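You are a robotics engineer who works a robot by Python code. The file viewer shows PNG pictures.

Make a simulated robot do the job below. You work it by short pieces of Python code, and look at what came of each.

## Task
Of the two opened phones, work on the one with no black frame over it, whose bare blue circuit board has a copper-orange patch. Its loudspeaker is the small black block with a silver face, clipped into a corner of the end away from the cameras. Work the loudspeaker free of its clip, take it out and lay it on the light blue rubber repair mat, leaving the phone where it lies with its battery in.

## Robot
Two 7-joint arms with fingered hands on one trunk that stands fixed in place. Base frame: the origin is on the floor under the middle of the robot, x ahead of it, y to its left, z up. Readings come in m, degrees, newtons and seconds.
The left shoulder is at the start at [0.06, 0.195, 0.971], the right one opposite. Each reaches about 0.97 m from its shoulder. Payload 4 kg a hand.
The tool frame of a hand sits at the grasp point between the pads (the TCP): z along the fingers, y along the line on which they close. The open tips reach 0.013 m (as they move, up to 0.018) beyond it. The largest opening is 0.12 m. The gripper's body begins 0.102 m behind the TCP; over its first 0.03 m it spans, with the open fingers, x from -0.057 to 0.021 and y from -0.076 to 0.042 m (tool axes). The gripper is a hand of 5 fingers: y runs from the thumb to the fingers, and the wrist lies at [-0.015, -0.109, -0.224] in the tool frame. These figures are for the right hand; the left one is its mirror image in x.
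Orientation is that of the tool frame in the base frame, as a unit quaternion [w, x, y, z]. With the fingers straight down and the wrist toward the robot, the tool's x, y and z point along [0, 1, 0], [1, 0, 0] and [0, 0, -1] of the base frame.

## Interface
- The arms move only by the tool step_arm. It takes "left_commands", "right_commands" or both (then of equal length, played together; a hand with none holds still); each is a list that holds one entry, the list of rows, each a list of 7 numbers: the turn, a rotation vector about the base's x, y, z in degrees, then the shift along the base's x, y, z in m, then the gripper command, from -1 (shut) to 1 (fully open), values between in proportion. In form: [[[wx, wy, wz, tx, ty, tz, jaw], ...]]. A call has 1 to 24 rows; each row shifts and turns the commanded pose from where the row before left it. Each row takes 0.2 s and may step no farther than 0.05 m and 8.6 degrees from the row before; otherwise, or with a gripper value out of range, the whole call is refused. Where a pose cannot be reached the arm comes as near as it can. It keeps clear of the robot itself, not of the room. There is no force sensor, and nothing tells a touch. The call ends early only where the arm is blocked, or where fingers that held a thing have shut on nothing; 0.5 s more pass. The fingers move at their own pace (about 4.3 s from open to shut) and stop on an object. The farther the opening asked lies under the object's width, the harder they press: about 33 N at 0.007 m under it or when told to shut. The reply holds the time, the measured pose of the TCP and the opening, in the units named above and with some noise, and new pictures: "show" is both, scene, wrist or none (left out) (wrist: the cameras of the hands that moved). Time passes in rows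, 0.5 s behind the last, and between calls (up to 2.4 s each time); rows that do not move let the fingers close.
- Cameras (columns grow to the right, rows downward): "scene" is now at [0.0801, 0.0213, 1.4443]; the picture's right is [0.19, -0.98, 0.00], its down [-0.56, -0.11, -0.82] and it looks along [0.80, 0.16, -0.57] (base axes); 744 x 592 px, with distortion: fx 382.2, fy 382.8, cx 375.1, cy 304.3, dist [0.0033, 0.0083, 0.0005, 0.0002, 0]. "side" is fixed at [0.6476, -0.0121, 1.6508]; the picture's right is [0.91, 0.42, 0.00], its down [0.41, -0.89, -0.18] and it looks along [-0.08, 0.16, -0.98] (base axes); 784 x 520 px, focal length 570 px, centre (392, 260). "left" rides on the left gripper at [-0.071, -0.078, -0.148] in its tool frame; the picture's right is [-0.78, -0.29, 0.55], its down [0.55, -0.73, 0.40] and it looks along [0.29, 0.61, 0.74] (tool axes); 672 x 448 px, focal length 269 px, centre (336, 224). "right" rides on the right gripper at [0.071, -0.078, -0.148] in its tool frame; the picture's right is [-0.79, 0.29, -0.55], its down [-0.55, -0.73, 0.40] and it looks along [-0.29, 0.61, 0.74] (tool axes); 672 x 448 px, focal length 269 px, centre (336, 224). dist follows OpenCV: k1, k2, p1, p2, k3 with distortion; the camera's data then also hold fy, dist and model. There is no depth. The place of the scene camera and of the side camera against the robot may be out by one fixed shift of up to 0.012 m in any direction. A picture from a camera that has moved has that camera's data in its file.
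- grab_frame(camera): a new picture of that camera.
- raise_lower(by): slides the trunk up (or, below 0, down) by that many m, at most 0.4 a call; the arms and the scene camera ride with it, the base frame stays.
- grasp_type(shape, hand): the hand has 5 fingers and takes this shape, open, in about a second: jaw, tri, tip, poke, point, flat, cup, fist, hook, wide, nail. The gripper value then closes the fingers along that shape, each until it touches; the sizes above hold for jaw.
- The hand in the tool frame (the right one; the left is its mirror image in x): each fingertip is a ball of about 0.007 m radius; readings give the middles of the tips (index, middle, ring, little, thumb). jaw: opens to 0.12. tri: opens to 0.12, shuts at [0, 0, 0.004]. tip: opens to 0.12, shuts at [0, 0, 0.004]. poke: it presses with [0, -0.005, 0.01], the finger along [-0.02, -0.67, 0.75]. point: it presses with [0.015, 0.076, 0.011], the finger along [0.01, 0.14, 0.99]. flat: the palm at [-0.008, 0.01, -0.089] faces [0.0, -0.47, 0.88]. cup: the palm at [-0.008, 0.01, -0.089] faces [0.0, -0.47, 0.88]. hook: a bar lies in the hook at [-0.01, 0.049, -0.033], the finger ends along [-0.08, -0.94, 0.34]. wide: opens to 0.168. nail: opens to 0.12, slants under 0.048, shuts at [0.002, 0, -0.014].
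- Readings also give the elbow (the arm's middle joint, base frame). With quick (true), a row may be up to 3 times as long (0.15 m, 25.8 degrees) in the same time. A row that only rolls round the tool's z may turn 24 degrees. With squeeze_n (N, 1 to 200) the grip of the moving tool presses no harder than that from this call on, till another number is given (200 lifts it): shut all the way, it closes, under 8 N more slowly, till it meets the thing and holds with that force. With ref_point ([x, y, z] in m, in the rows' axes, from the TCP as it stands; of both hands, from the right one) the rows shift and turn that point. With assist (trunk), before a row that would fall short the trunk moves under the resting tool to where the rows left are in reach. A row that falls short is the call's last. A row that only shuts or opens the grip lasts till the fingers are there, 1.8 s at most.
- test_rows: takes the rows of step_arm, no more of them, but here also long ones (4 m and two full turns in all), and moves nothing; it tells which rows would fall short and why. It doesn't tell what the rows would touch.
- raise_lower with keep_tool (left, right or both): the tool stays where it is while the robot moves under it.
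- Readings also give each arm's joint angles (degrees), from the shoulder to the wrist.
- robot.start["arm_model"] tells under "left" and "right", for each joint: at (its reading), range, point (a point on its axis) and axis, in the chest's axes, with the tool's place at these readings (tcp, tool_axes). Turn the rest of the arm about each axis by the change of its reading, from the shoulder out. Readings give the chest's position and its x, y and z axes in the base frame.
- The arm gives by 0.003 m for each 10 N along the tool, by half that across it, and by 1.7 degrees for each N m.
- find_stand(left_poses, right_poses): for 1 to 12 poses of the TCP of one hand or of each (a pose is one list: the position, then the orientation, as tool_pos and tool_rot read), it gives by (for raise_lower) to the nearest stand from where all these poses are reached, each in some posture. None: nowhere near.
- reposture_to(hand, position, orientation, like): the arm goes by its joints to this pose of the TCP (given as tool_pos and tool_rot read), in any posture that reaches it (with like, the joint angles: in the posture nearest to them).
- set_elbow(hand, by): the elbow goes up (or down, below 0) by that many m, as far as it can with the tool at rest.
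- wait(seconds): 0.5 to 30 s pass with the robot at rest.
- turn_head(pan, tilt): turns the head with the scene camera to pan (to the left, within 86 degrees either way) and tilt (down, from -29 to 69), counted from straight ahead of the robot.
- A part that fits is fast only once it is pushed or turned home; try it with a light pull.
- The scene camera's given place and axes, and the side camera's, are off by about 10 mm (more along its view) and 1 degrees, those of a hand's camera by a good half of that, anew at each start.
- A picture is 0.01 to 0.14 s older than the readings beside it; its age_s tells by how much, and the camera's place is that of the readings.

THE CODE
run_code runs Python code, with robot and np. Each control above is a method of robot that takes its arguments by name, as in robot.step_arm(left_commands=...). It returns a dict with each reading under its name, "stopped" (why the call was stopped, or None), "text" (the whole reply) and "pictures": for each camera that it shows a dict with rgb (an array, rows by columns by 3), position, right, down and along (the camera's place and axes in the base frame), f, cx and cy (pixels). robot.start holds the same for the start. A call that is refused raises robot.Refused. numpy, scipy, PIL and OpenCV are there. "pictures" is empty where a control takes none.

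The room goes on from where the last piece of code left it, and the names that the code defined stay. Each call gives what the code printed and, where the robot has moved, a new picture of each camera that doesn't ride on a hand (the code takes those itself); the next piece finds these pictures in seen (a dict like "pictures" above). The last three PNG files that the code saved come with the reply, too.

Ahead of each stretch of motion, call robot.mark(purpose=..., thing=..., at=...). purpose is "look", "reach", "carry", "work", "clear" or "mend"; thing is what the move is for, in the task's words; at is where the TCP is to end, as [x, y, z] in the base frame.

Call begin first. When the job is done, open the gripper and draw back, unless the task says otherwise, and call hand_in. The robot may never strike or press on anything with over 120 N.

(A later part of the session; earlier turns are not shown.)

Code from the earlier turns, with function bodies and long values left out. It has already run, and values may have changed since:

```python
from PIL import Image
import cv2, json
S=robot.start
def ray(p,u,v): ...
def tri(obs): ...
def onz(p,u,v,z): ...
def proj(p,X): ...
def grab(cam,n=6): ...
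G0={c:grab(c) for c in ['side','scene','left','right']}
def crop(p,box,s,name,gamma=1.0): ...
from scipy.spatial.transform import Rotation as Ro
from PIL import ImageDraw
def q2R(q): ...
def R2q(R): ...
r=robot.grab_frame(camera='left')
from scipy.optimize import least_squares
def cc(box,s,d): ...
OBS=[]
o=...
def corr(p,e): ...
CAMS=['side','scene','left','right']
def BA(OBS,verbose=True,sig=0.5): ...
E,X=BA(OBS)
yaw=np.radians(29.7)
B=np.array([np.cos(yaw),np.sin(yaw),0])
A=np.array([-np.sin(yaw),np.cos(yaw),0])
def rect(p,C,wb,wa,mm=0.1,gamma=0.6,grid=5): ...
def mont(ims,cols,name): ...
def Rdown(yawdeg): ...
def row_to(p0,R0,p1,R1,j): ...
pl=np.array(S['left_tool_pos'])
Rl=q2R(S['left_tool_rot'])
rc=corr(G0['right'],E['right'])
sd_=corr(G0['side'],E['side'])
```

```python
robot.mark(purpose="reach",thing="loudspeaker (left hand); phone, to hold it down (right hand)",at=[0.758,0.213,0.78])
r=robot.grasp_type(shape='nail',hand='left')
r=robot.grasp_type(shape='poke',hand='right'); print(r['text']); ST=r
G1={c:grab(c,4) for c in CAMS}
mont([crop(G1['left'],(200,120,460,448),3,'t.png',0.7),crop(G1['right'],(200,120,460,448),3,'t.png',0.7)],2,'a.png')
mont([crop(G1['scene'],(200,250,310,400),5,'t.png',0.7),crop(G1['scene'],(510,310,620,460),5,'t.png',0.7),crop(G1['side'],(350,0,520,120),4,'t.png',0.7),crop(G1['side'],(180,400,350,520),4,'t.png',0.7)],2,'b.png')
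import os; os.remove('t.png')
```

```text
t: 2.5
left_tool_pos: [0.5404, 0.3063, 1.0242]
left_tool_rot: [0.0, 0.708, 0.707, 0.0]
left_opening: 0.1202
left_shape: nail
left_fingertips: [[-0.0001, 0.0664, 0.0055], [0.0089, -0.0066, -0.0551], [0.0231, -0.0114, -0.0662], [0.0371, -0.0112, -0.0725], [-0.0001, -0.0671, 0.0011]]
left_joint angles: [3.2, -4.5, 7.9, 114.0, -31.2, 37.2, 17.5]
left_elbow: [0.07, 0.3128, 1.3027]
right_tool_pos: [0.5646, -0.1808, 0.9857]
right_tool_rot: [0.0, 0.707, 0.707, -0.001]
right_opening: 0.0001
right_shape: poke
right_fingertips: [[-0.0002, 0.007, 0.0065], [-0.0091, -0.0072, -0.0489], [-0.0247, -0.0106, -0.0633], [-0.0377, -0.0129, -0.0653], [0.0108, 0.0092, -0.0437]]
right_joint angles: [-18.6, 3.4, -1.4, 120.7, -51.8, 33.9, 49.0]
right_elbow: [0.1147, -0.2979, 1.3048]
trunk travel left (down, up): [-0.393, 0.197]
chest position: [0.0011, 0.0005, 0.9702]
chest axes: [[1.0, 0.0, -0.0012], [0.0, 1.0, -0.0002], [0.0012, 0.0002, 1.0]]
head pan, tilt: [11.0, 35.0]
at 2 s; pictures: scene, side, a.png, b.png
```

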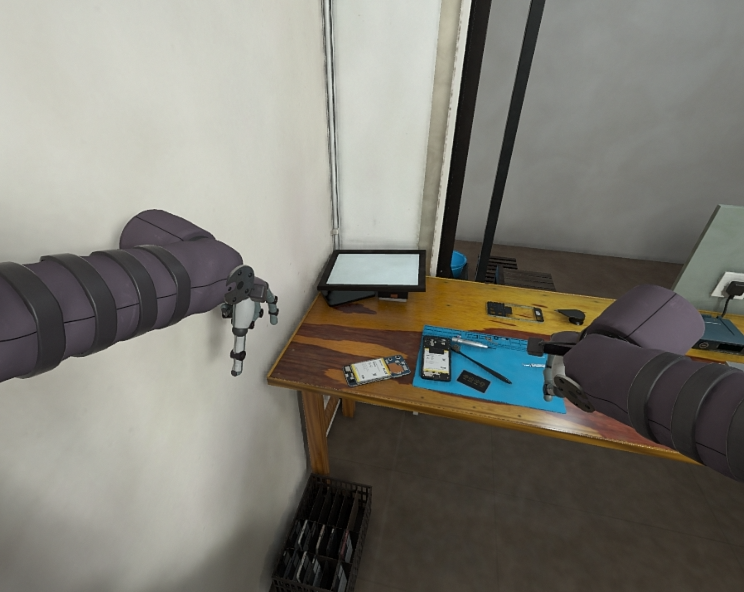

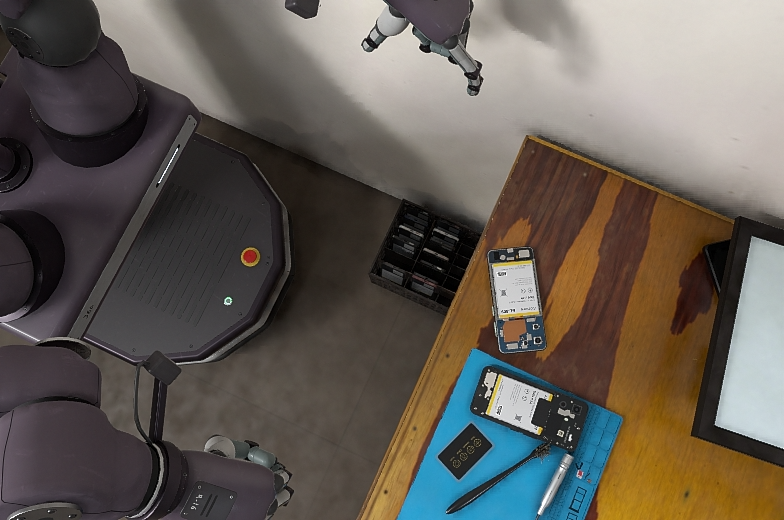

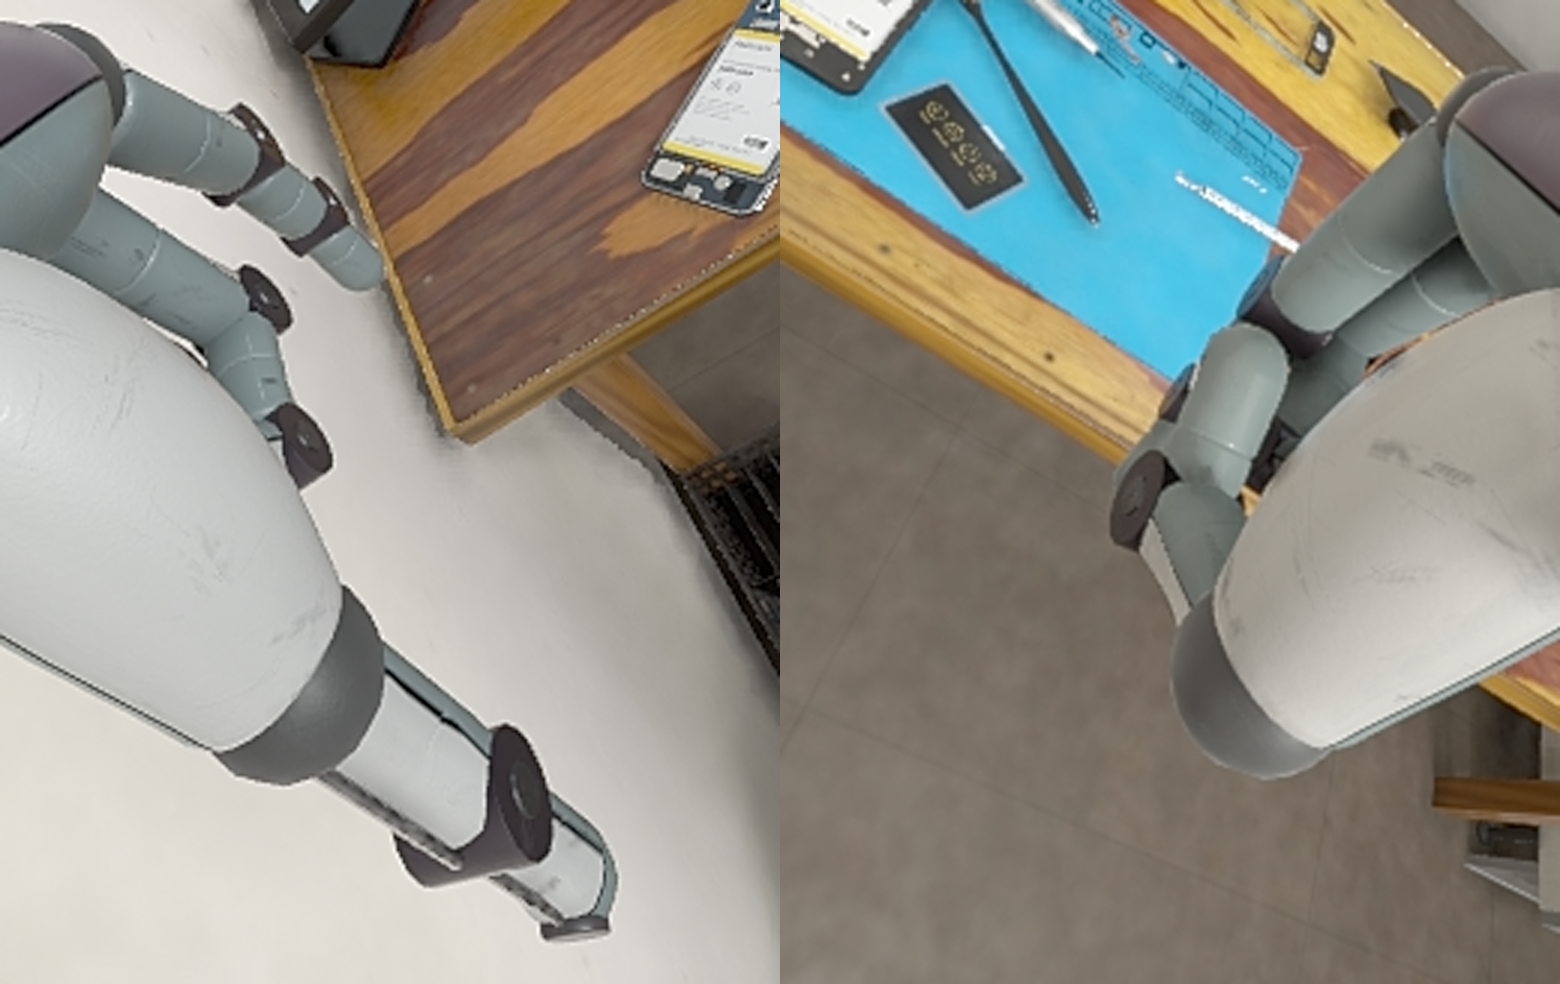

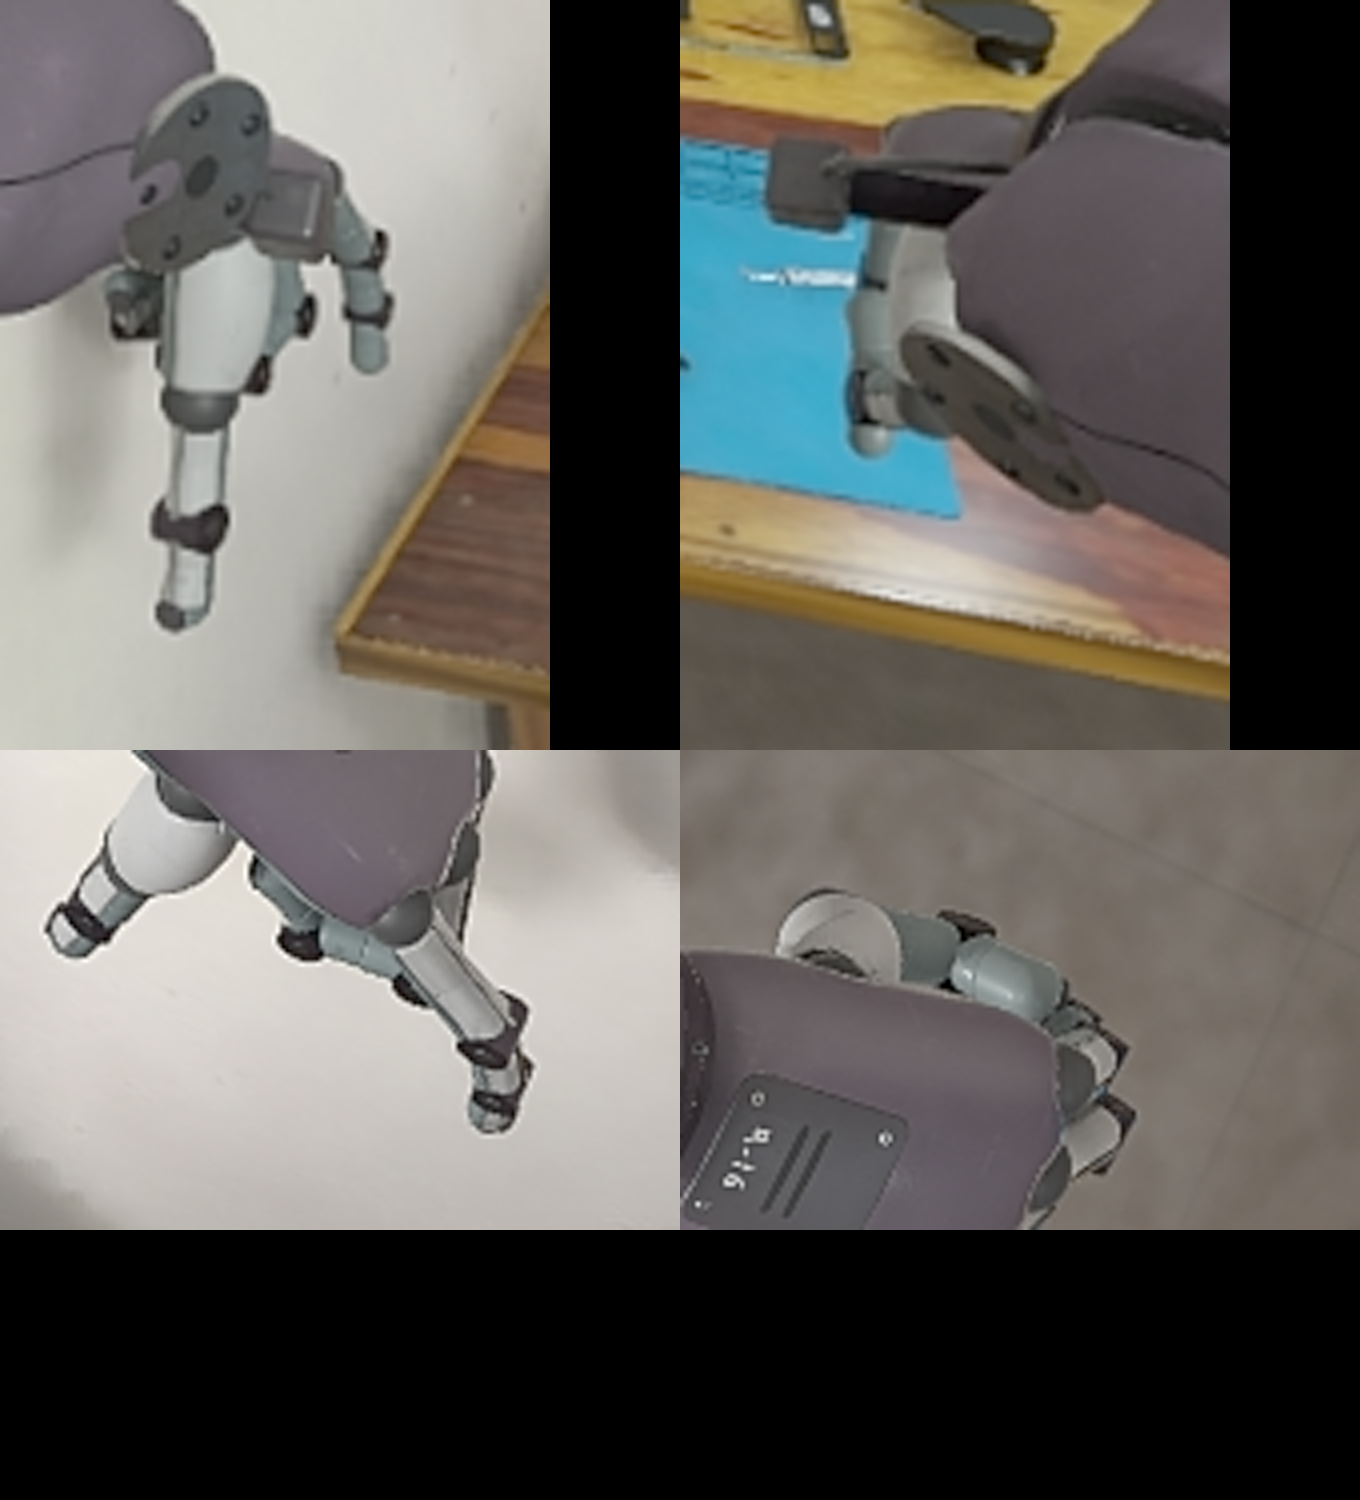

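```python
def Rtilt(psi,tilt,roll=0):
    # tilt: tool z leans forward (along heading); roll: about heading
    return Ro.from_euler('z',psi,degrees=True).as_matrix()@Ro.from_euler('x',roll,degrees=True).as_matrix()@Ro.from_euler('y',-tilt,degrees=True).as_matrix()@Rdown(0)
def hand_sph(sgn,shape):
    s=[]
    def cap(a,b,r,n=8):
        for t in np.linspace(0,1,n): s.append(list(np.array(a)*(1-t)+np.array(b)*t)+[r])
    for x in (0.006,-0.017,-0.04):
        cap([x,0.03,-0.09],[x,-0.035,-0.127],0.018); cap([x,0.035,-0.085],[x,0.032,-0.035],0.012)
    cap([0,0.032,-0.035],[0,0.003,0.005],0.009)
    cap([0.005,-0.03,-0.11],[0.005,-0.04,-0.05],0.018)
    cap([-0.015,-0.045,-0.14],[-0.015,-0.109,-0.224],0.04)
    cap([0.075,-0.086,-0.158],[0.075,-0.086,-0.158],0.024,1); cap([0.075,-0.086,-0.158],[0,-0.07,-0.17],0.012)
    s=np.array(s); s[:,0]*=sgn; return s
HL=hand_sph(-1,0);HR=hand_sph(1,0)
def clear(pl,Rl,pr,Rr):
    a=pl+HL[:,:3]@Rl.T;b=pr+HR[:,:3]@Rr.T
    return (np.linalg.norm(a[:,None]-b[None],axis=2)-HL[:,3:4]-HR[:,3][None]).min()
spk=X['spk'].copy(); PL=spk-0.002*B
for a_ in (-0.075,-0.085):
  for psi in (50,65,75):
    for tilt in (25,40):
      for roll in (0,15):
        R=Rtilt(psi,tilt,roll); c=spk-0.018*B+a_*A; p=c-R@np.array([0,-0.002,0.012])
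        w=p+R@np.array([-0.015,-0.109,-0.224])
        print(a_,psi,tilt,roll,'clear %.3f'%clear(PL,Rdown(30),p,R),'wristdist %.3f'%np.linalg.norm(w-[0.06,-0.195,0.971]),'cam',p+R@[0.071,-0.078,-0.148],'low',np.sort((p+HR[:,:3]@R.T)[:,2]-HR[:,3])[10].round(3))
```

```text
-0.075 50 25 0 clear 0.002 wristdist 0.631 cam [0.6391 0.0811 0.8904] low 0.822
-0.075 50 25 15 clear 0.026 wristdist 0.657 cam [0.6633 0.0608 0.9049] low 0.816
-0.075 50 40 0 clear 0.023 wristdist 0.606 cam [0.6233 0.0623 0.8512] low 0.813
-0.075 50 40 15 clear 0.035 wristdist 0.624 cam [0.6398 0.0485 0.8671] low 0.811
-0.075 65 25 0 clear 0.017 wristdist 0.669 cam [0.6592 0.0464 0.8904] low 0.822
-0.075 65 25 15 clear 0.038 wristdist 0.704 cam [0.6878 0.033  0.9049] low 0.816
-0.075 65 40 0 clear 0.028 wristdist 0.652 cam [0.6488 0.0241 0.8512] low 0.813
-0.075 65 40 15 clear 0.045 wristdist 0.676 cam [0.6683 0.015  0.8671] low 0.811
-0.075 75 25 0 clear 0.023 wristdist 0.700 cam [0.6773 0.0266 0.8904] low 0.822
-0.075 75 25 15 clear 0.046 wristdist 0.739 cam [0.7079 0.0184 0.9049] low 0.816
-0.075 75 40 0 clear 0.032 wristdist 0.688 cam [0.6709 0.0029 0.8512] low 0.813
-0.075 75 40 15 clear 0.050 wristdist 0.715 cam [ 0.6917 -0.0027  0.8671] low 0.811
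-0.085 50 25 0 clear 0.010 wristdist 0.634 cam [0.644  0.0725 0.8904] low 0.822
-0.085 50 25 15 clear 0.033 wristdist 0.660 cam [0.6683 0.0521 0.9049] low 0.816
-0.085 50 40 0 clear 0.026 wristdist 0.609 cam [0.6282 0.0536 0.8512] low 0.813
-0.085 50 40 15 clear 0.041 wristdist 0.627 cam [0.6447 0.0398 0.8671] low 0.811
-0.085 65 25 0 clear 0.022 wristdist 0.672 cam [0.6641 0.0377 0.8904] low 0.822
-0.085 65 25 15 clear 0.045 wristdist 0.707 cam [0.6928 0.0243 0.9049] low 0.816
-0.085 65 40 0 clear 0.031 wristdist 0.655 cam [0.6537 0.0154 0.8512] low 0.813
-0.085 65 40 15 clear 0.050 wristdist 0.680 cam [0.6732 0.0063 0.8671] low 0.811
-0.085 75 25 0 clear 0.029 wristdist 0.703 cam [0.6823 0.0179 0.8904] low 0.822
-0.085 75 25 15 clear 0.052 wristdist 0.742 cam [0.7128 0.0097 0.9049] low 0.816
-0.085 75 40 0 clear 0.036 wristdist 0.692 cam [ 0.6759 -0.0058  0.8512] low 0.813
-0.085 75 40 15 clear 0.055 wristdist 0.719 cam [ 0.6967 -0.0114  0.8671] low 0.811
at 2 s; pictures: none, as the robot has not moved
```

```python
CMD={h:[np.array(ST[h+'_tool_pos']),q2R(ST[h+'_tool_rot']),1.0] for h in ('left','right')}
def jaw(w): return 2*w/0.12-1
def ease(n):
    t=np.arange(n+1)/n; return 0.35*t+0.65*(3*t**2-2*t**3)
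def mk(h,p1,R1=None,j=None,n=8,via=None,lin=False,jramp=False):
    p0,R0,j0=CMD[h]; p1=np.array(p1,float); R1=R0 if R1 is None else R1; j=j0 if j is None else j
    s=np.arange(n+1)/n if lin else ease(n); rv=np.degrees(Ro.from_matrix(R1@R0.T).as_rotvec())
    cp=[p0]+([np.array(v,float) for v in via] if via is not None else [])+[p1]
    from math import comb
    m=len(cp)-1; pts=[sum(comb(m,i)*(1-t)**(m-i)*t**i*cp[i] for i in range(m+1)) for t in s]
    rows=[[float(v) for v in list(rv*(s[i+1]-s[i]))+list(pts[i+1]-pts[i])+[j0+(j-j0)*(i+1)/n if jramp else j]] for i in range(n)]
    return rows,[p1,R1,j]
def go(left=None,right=None,quiet=False,**kw):
    global ST
    a={}
    if left: a['left_commands']=[left[0]]
    if right: a['right_commands']=[right[0]]
    r=robot.step_arm(**a,**kw); ST=r
    if left: CMD['left']=left[1]
    if right: CMD['right']=right[1]
    print('t',r['t'],'stopped',r['stopped'])
    for h in ('left','right'):
        print(h,'pos',r[h+'_tool_pos'],'err mm',1000*(np.array(r[h+'_tool_pos'])-CMD[h][0]),'rot',np.degrees(Ro.from_matrix(q2R(r[h+'_tool_rot'])@CMD[h][1].T).as_rotvec()).round(2),'open',r[h+'_opening'],'tips',r[h+'_fingertips'][0],r[h+'_fingertips'][4])
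        if not quiet: print('   elbow',r[h+'_elbow'],'q',r[h+'_joint angles'])
    print('chest',r['chest position'])
    return r
RH=Rtilt(58,33,15); cH=spk-0.018*B-0.078*A; cH[2]=0.7785; pH=cH-RH@np.array([0,-0.003,0.011])
Lm=mk('left',[0.735,0.222,0.85],Rdown(22),jaw(0.038),n=14,via=[[0.68,0.25,0.97]])
Rm=mk('right',pH+[0,0,0.045],RH,1,n=14,via=[[0.72,0.05,0.94]])
print(robot.test_rows(left_commands=[Lm[0]],right_commands=[Rm[0]])['text'])
print(robot.test_rows(left_commands=[Lm[0]+[row_to(Lm[1][0],Lm[1][1],PL,Rdown(30),jaw(0.038))]],right_commands=[Rm[0]+[[0,0,0,0,0,-0.045,1]]])['text'])
```

```text
every row is in reach
left fingertips at the last pose, as now bent (base frame): [[0.796, 0.246, 0.845], [0.724, 0.226, 0.905], [0.714, 0.239, 0.916], [0.71, 0.251, 0.923], [0.672, 0.195, 0.849]]
right fingertips at the last pose, as now bent (base frame): [[0.787, 0.142, 0.832], [0.781, 0.096, 0.867], [0.789, 0.078, 0.873], [0.8, 0.068, 0.871], [0.774, 0.119, 0.875]]
every row is in reach
left fingertips at the last pose, as now bent (base frame): [[0.815, 0.245, 0.773], [0.746, 0.216, 0.833], [0.735, 0.227, 0.844], [0.728, 0.238, 0.851], [0.699, 0.178, 0.777]]
right fingertips at the last pose, as now bent (base frame): [[0.787, 0.142, 0.787], [0.781, 0.096, 0.822], [0.789, 0.078, 0.828], [0.8, 0.068, 0.826], [0.774, 0.119, 0.83]]
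at 2 s; pictures: scene, side
```

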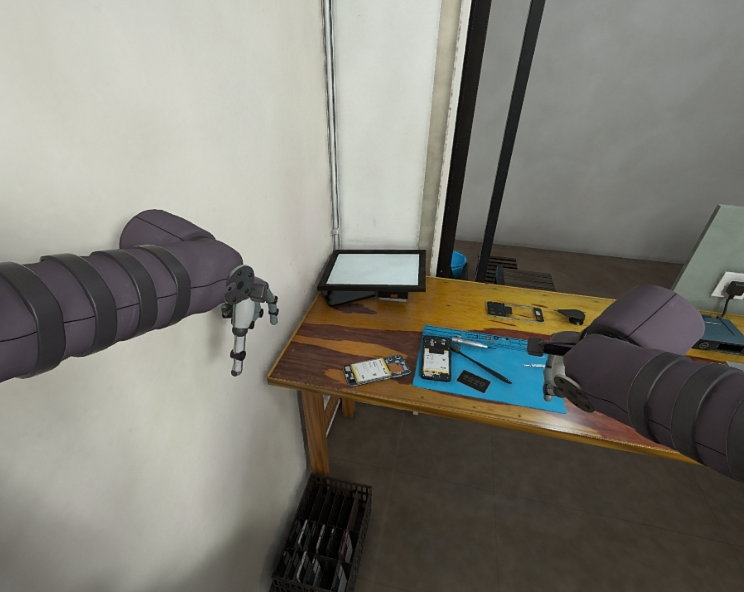

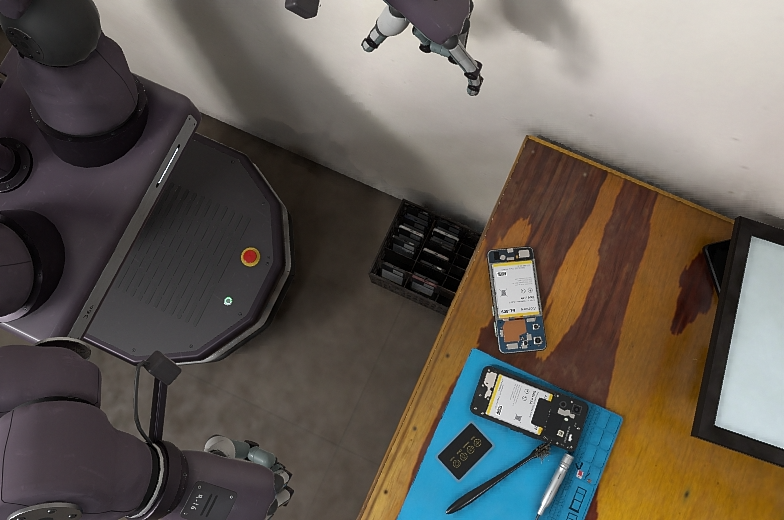

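```python
r=go(Lm,Rm)
G2={c:grab(c,6) for c in CAMS}; S2=r
crop(G2['left'],(0,0,672,448),2,'a.png',0.8);crop(G2['right'],(0,0,672,448),2,'b.png',0.8)
```

```text
t 6.8 stopped None
left pos [0.7343, 0.2209, 0.8509] err mm [-0.7 -1.1  0.9] rot [-0.06 -0.09 -0.08] open 0.0389 tips [0.0002, 0.0259, -0.0132] [0.0002, -0.0268, -0.0136]
   elbow [0.2935, 0.2564, 1.2292] q [-8.4, 35.9, -3.8, 96.7, -72.3, 32.3, 80.5]
right pos [0.7819, 0.1327, 0.8343] err mm [-1.3378 -0.3302  0.3107] rot [-0.06 -0.06 -0.04] open 0.0001 tips [0.0012, -0.0001, 0.0039] [0.0071, 0.0031, -0.0469]
   elbow [0.402, -0.2795, 0.9754] q [18.8, 82.6, 73.4, 69.0, -57.8, 25.8, -18.8]
chest [0.0038, -0.0005, 0.9699]
at 7 s; pictures: scene, side, a.png, b.png
```

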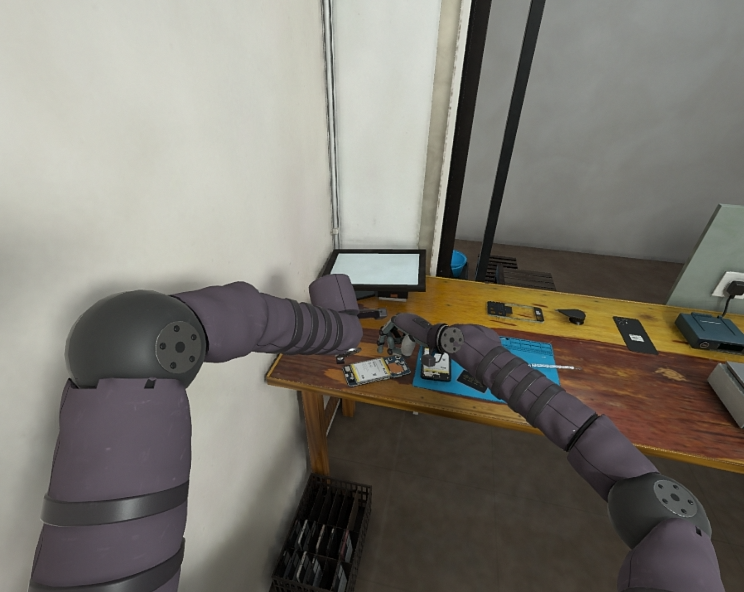

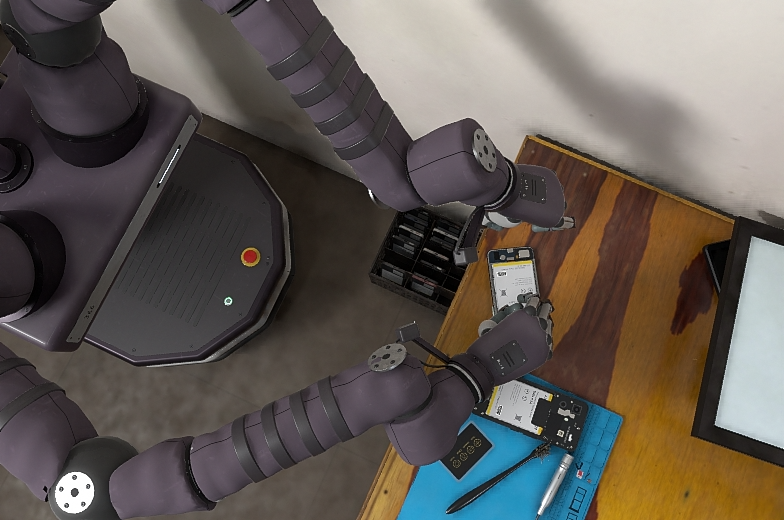

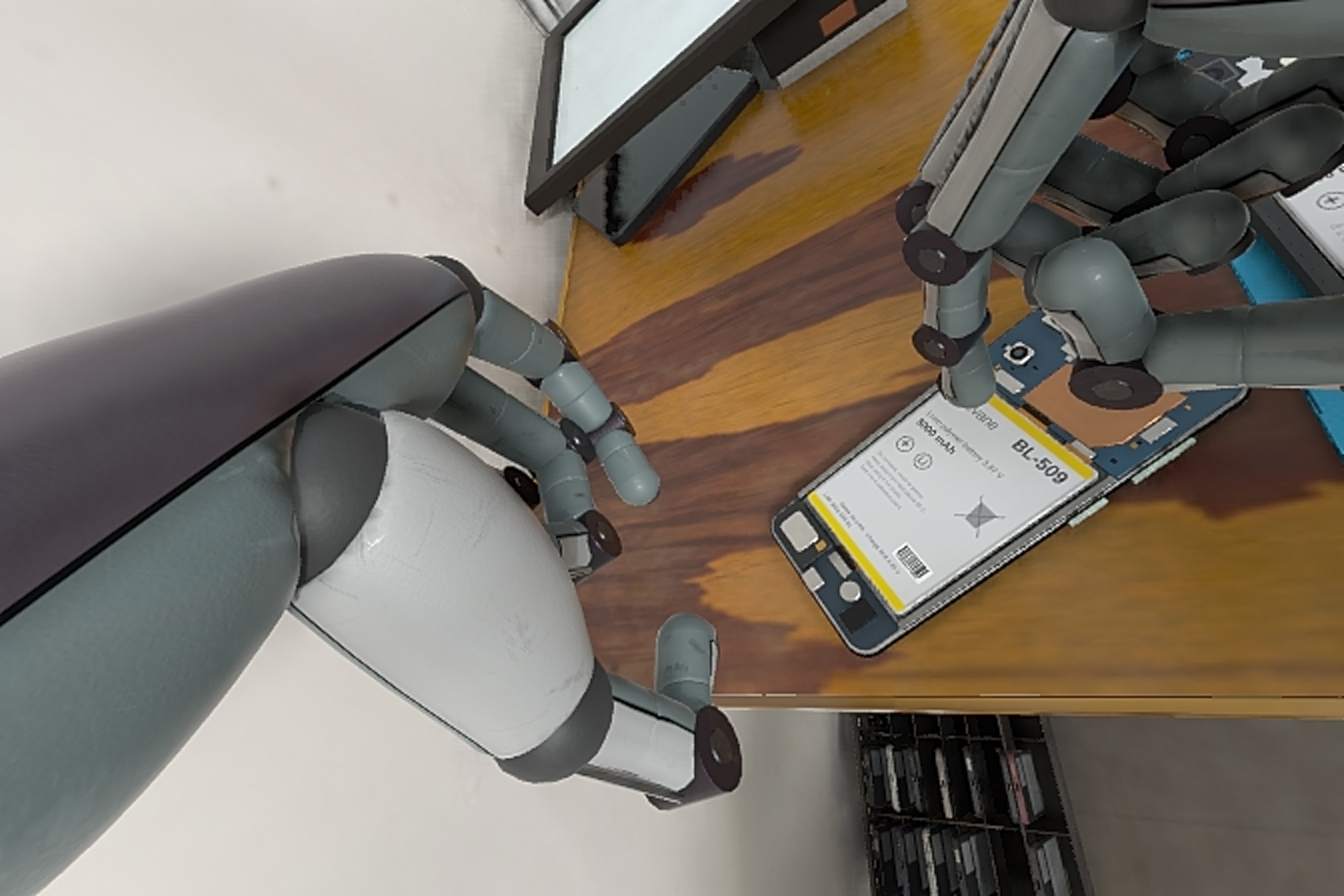

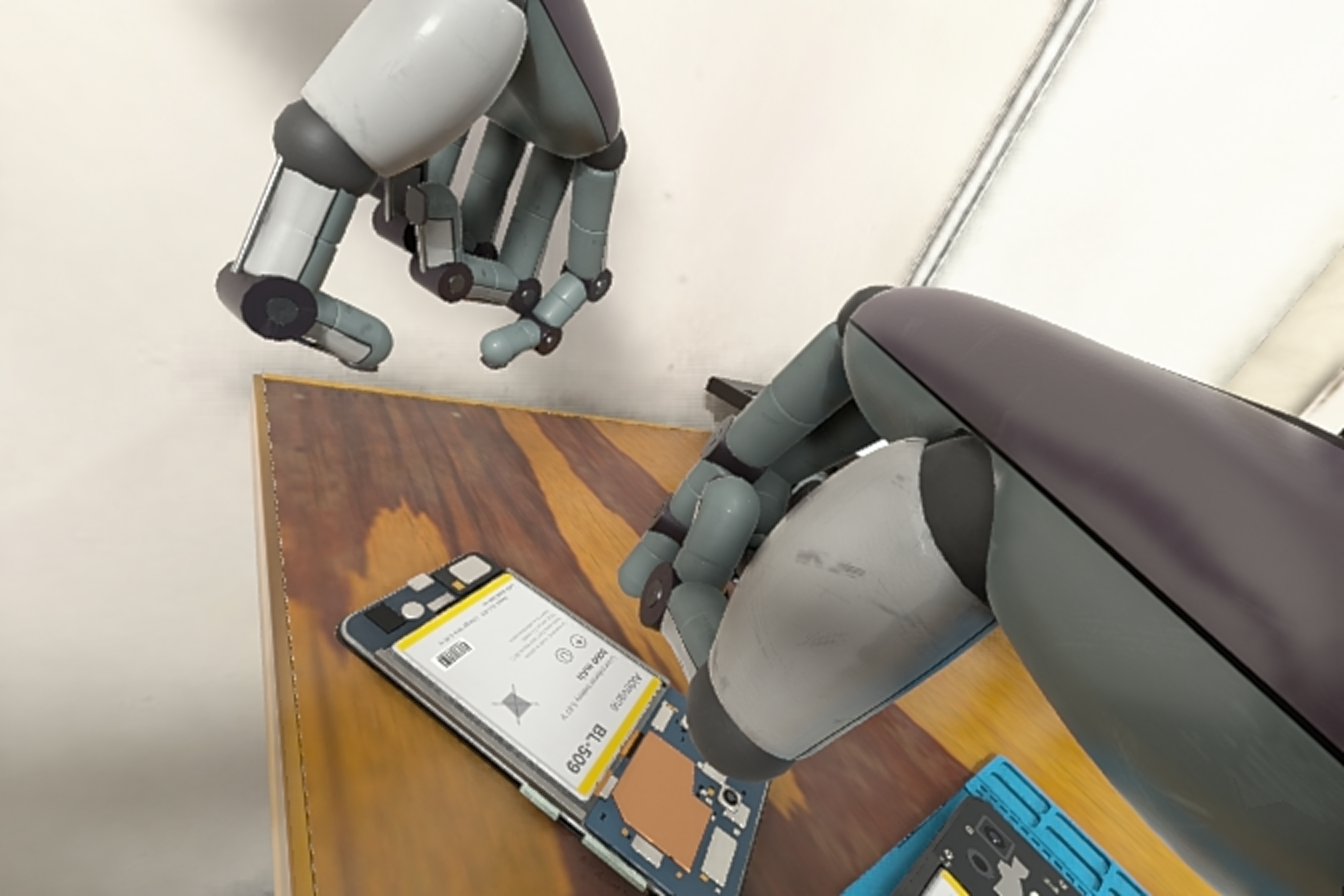

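```python
crop(G2['left'],(375,225,475,335),11,'a.png',0.55);crop(G2['right'],(160,265,280,345),11,'b.png',0.55);crop(G2['right'],(130,130,300,200),8,'c.png',0.6)
```

```text
at 7 s; pictures: a.png, b.png, c.png
```

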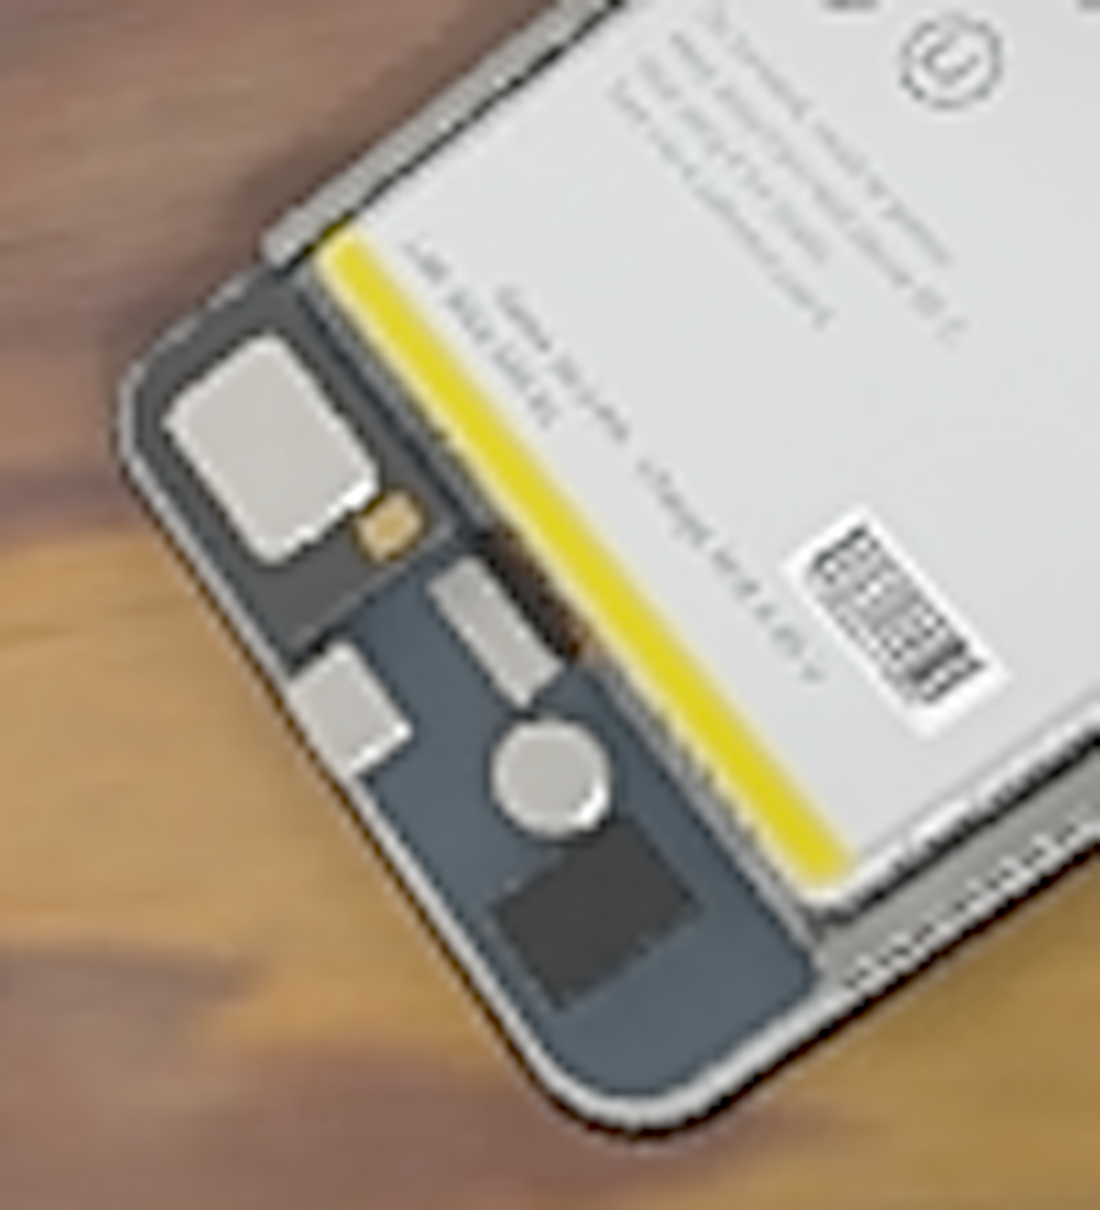

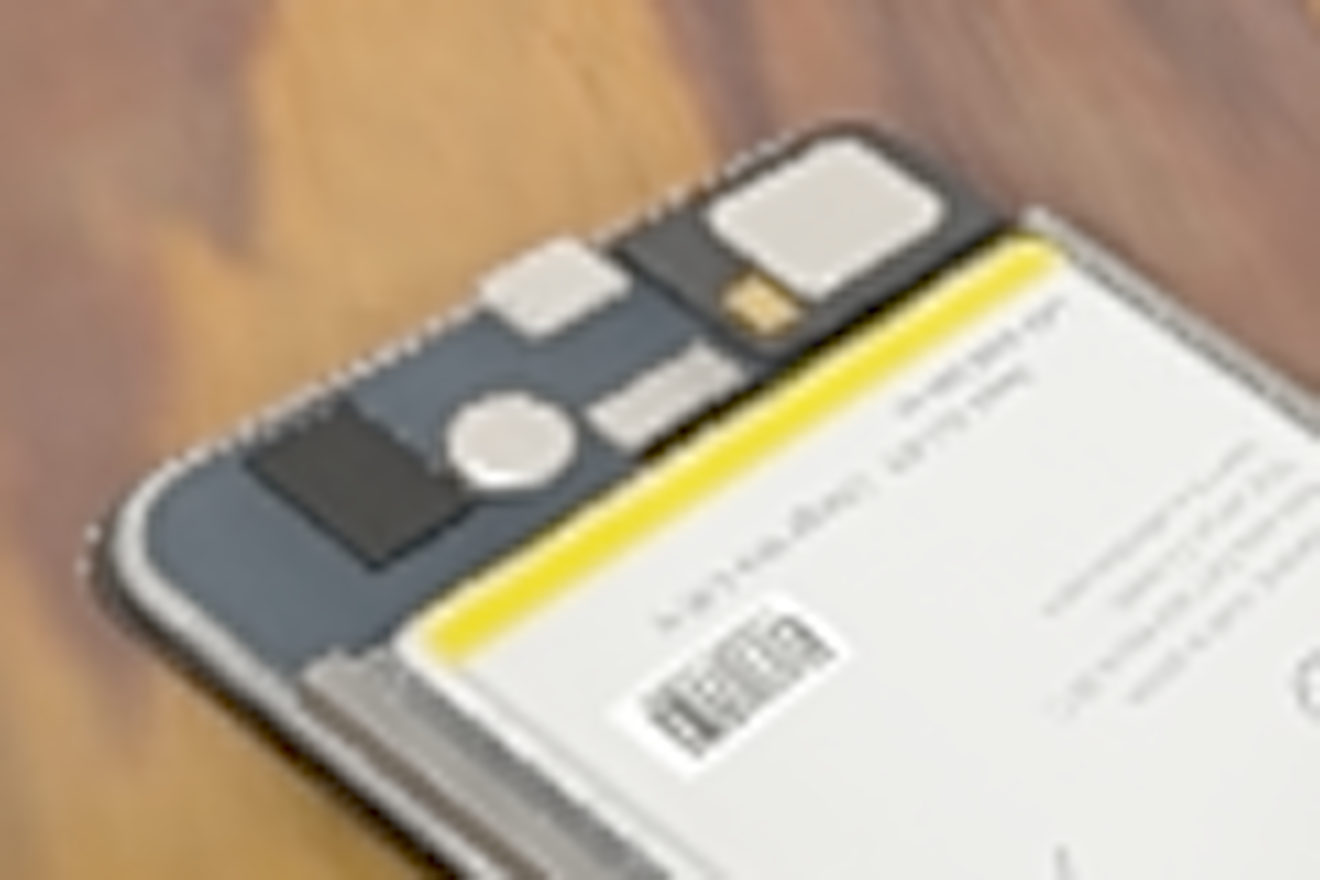

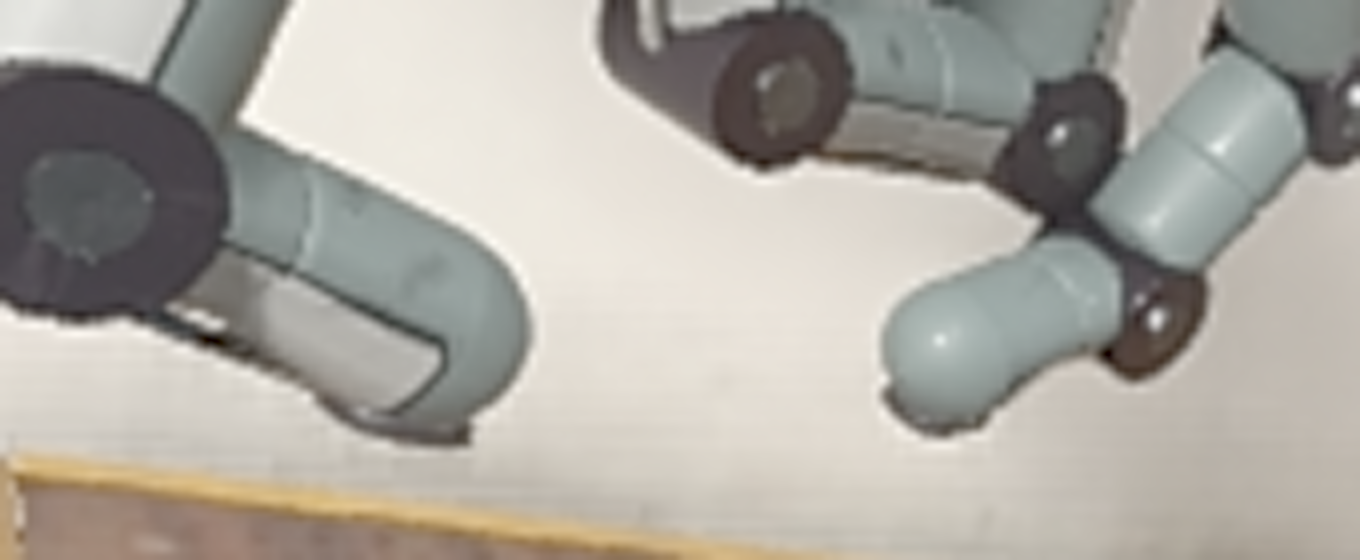

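```python
o=cc((375,225),11,dict(spk=(269,447),gold=(390,525),vib=(551,776),bat2=(312,258),bat1=(815,900),U=(952,62),bar=(895,617),usb=(348,707),con=(496,629),sc1=(282,645),sc2=(445,520)))
o.update(cam2=(1019/2,353/2),bat4=(1099/2,473/2)); OBS2=OBS+[('left',G2['left'],o)]
o=cc((160,265),11,dict(spk=(829,213),gold=(760,305),vib=(510,438),bat2=(1022,232),bat1=(412,628),bar=(742,685),usb=(554,286),con=(665,395),sc1=(620,243),sc2=(775,352)))
o.update(U=(564/2,656/2),cam3=(731/2,798/2),bat4=(587/2,798/2),bat3=(663/2,684/2),mat2=(1000/2,754/2)); OBS2+=[('right',G2['right'],o)]
E,X=BA(OBS2)
def ov(p,box,s,pts,gamma=0.6):
    im=crop(p,box,s,'/tmp/t.png',gamma); d=ImageDraw.Draw(im)
    for Xw,rad,col in pts:
        v=Xw-p['position'];v/=np.linalg.norm(v);e1=np.cross(v,[0,0,1.]);e1/=np.linalg.norm(e1);e2=np.cross(v,e1)
        th=np.linspace(0,2*np.pi,40);uv=(proj(p,Xw+rad*(np.outer(np.cos(th),e1)+np.outer(np.sin(th),e2)))-box[:2])*s
        d.line([tuple(u) for u in uv],fill=col)
    return im
def tipw(r,h,i): return np.array(r[h+'_tool_pos'])+q2R(r[h+'_tool_rot'])@np.array(r[h+'_fingertips'][i])
pts=[(tipw(S2,'left',0),.007,'red'),(tipw(S2,'left',4),.007,'red'),(tipw(S2,'right',0),.007,'red')]
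lc=corr(G2['left'],E['left']);rc=corr(G2['right'],E['right'])
ov(lc,(280,200,390,400),6,pts).save('a.png');ov(rc,(130,130,350,310),6,pts).save('b.png');ov(lc,(440,110,520,220),8,pts).save('c.png')
```

```text
cost 26.800220378958326 212
side [0.0021 0.0089 0.002 ] [-0.5366 -0.2983  0.7599] [0.007  0.007  0.0044]
scene [ 0.0046 -0.0135  0.0092] [ 0.3111  0.1657 -1.8788] [0.0063 0.0076 0.0041]
left [-0.0002  0.0025  0.0095] [-0.3335 -0.2345 -0.1707] [0.0022 0.0024 0.0024]
right [ 0.0043 -0.0027  0.0045] [-0.4442  0.9752  0.1197] [0.0025 0.0022 0.0016]
U [0.79   0.1564 0.7681] [0.0021 0.0019 0.0034]
bar [0.7494 0.1672 0.7679] [0.0019 0.0019 0.0033]
bat1 [0.7306 0.1756 0.7684] [0.0018 0.0018 0.0031]
bat2 [0.784  0.2068 0.768 ] [0.0019 0.0019 0.0032]
bat3 [0.8253 0.1328 0.769 ] [0.0023 0.002  0.0035]
bat4 [0.772  0.1025 0.7694] [0.0021 0.0018 0.0033]
cam1 [0.8377 0.0949 0.7704] [0.0024 0.002  0.0037]
cam2 [0.8278 0.1135 0.769 ] [0.0023 0.0019 0.0035]
cam3 [0.8223 0.0833 0.769 ] [0.0024 0.002  0.0036]
con [0.7525 0.196  0.7657] [0.0019 0.0019 0.0033]
gold [0.7612 0.2028 0.7671] [0.0019 0.0019 0.0032]
mat1 [0.7531 0.0448 0.7639] [0.0023 0.0019 0.0037]
mat2 [0.9975 0.0419 0.7656] [0.0036 0.0025 0.0041]
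sc1 [0.7537 0.2133 0.7649] [0.0019 0.002  0.0033]
sc2 [0.7615 0.1989 0.7658] [0.0019 0.002  0.0033]
spk [0.7692 0.2121 0.7672] [0.0019 0.0019 0.0032]
tc [0.7021 0.3991 0.7594] [0.0021 0.0021 0.0039]
usb [0.7477 0.2081 0.7659] [0.0019 0.002  0.0033]
vib [0.741  0.193  0.7665] [0.0018 0.0018 0.0031]
at 7 s; pictures: b.png, t.png, c.png
```

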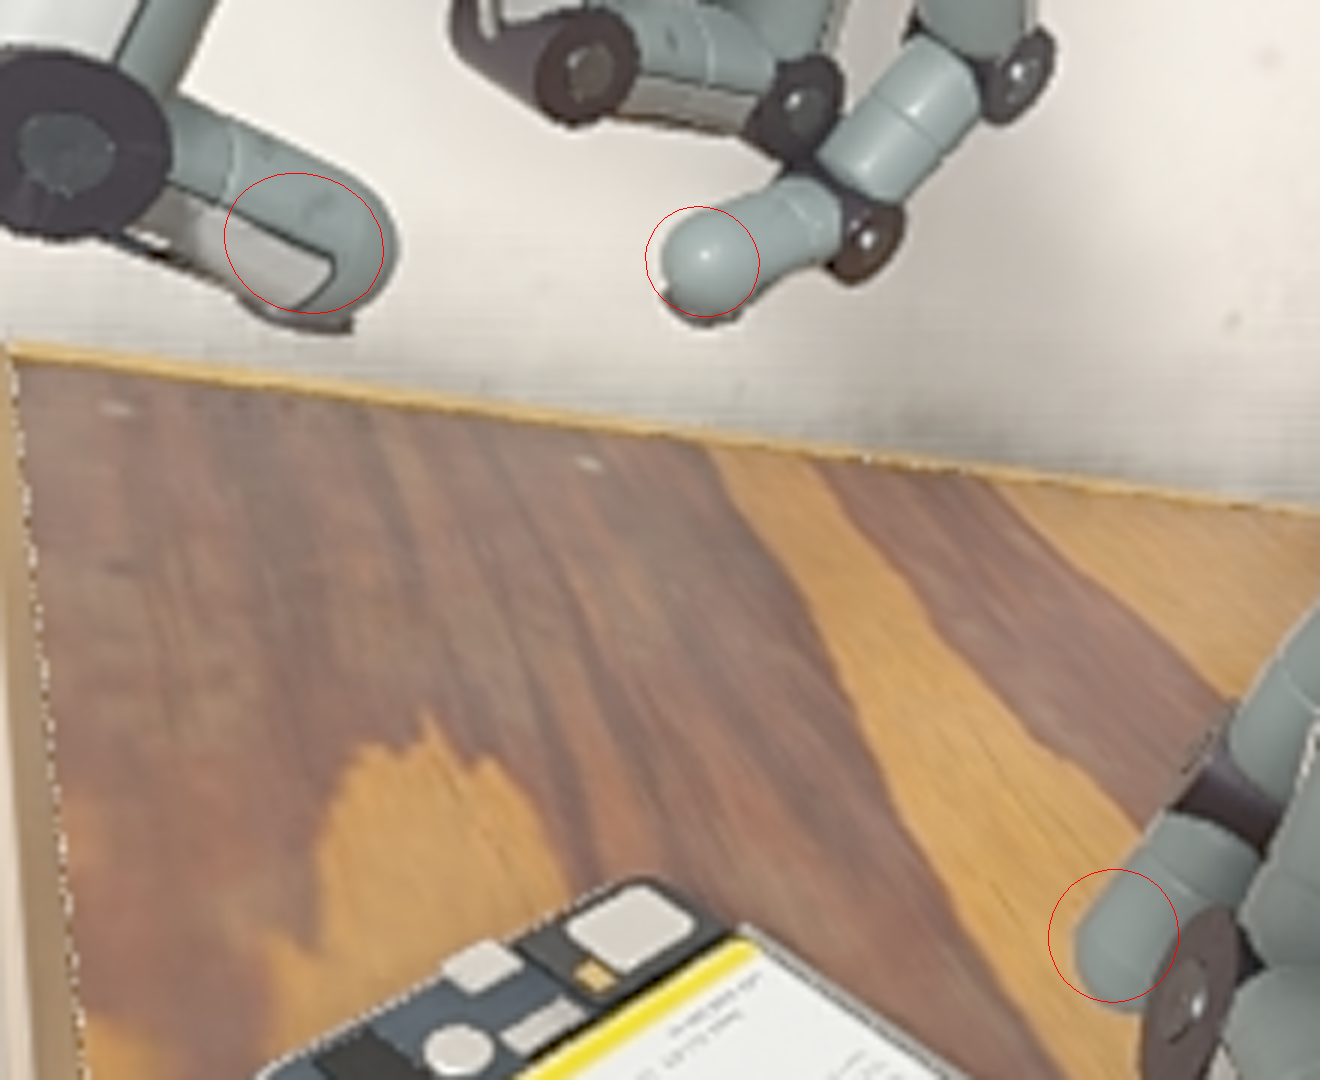

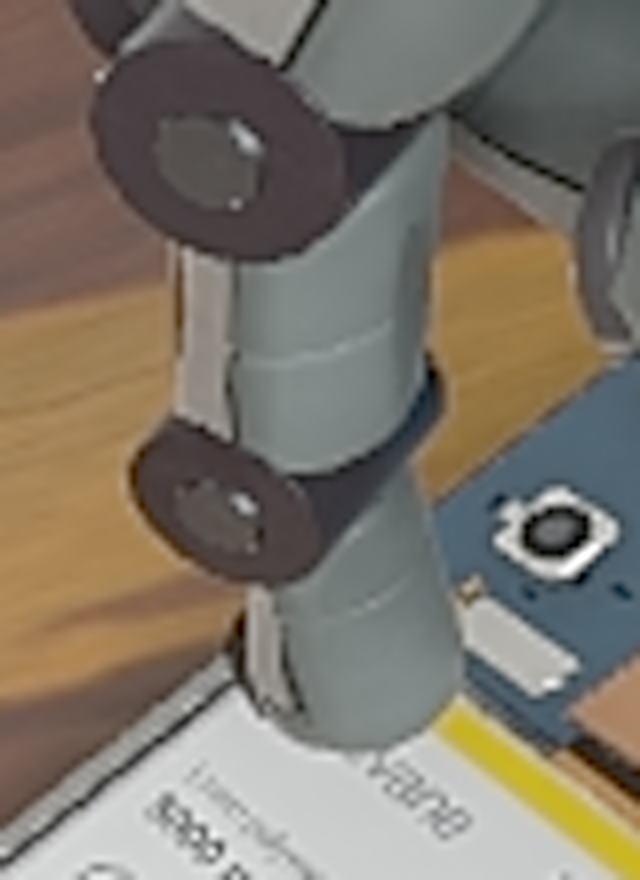

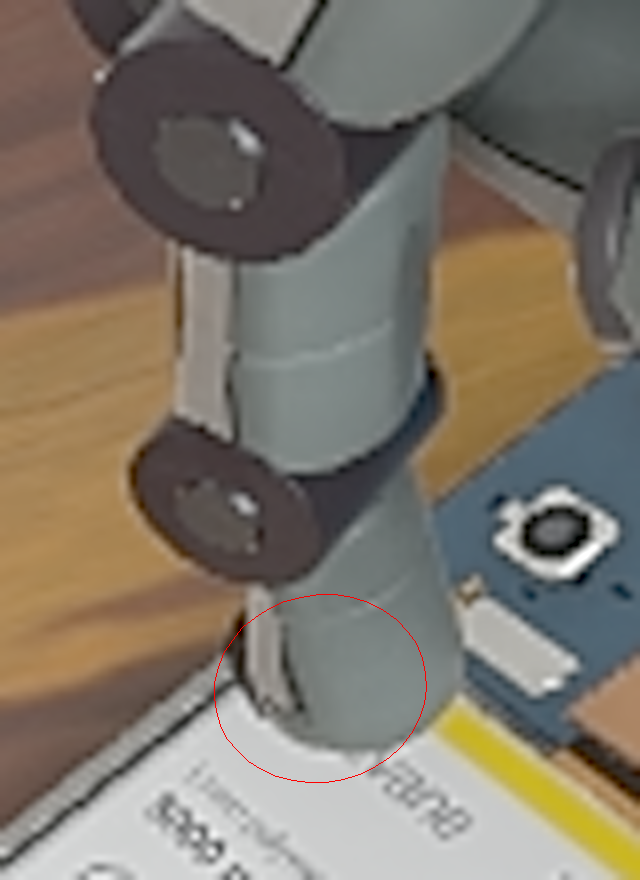

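```python
def crop(p,box,s,name=None,gamma=1.0):
    a=p['rgbf'] if 'rgbf' in p else p['rgb'].astype(float)
    a=a[box[1]:box[3],box[0]:box[2]]
    a=cv2.resize(a,None,fx=s,fy=s,interpolation=cv2.INTER_CUBIC).clip(0,255)
    im=Image.fromarray((255*(a/255)**gamma).astype(np.uint8))
    if name and not name.endswith('t.png'): im.save(name)
    return im
mont([ov(lc,(295,220,345,270),12,pts),ov(lc,(320,295,370,345),12,pts),ov(rc,(295,260,345,310),12,pts),ov(corr(G1['left'],E['left']),(295,185,345,235),12,[(np.array([0.5404, 0.3063, 1.0242])+q2R([0.0, 0.708, 0.707, 0.0])@[-0.0001, 0.0664, 0.0055],.007,'red')])],2,'a.png')
for h in ('left','right'):
    p=G2[h]; R=q2R(S2[h+'_tool_rot']); t=np.array(S2[h+'_tool_pos'])
    print(h,R.T@(p['position']-t),R.T@p['right'],R.T@p['down'],R.T@p['along'])
for i in range(4):
    p=robot.grab_frame(camera='left')['pictures']['left']; print(p['position'],p['along'])
```

```text
left [-0.0716 -0.0784 -0.1472] [-0.7844 -0.2906  0.548 ] [ 0.5502 -0.7338  0.3986] [0.2862 0.6141 0.7354]
right [ 0.069  -0.0791 -0.1467] [-0.7864  0.2894 -0.5457] [-0.5469 -0.7368  0.3975] [-0.287   0.6111  0.7378]
[0.688  0.1254 0.9981] [ 0.4641  0.494  -0.7352]
[0.688  0.1254 0.9981] [ 0.4641  0.494  -0.7352]
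[0.688  0.1254 0.9981] [ 0.4641  0.494  -0.7352]
[0.688  0.1254 0.9981] [ 0.4641  0.494  -0.7352]
at 7 s; pictures: a.png
```

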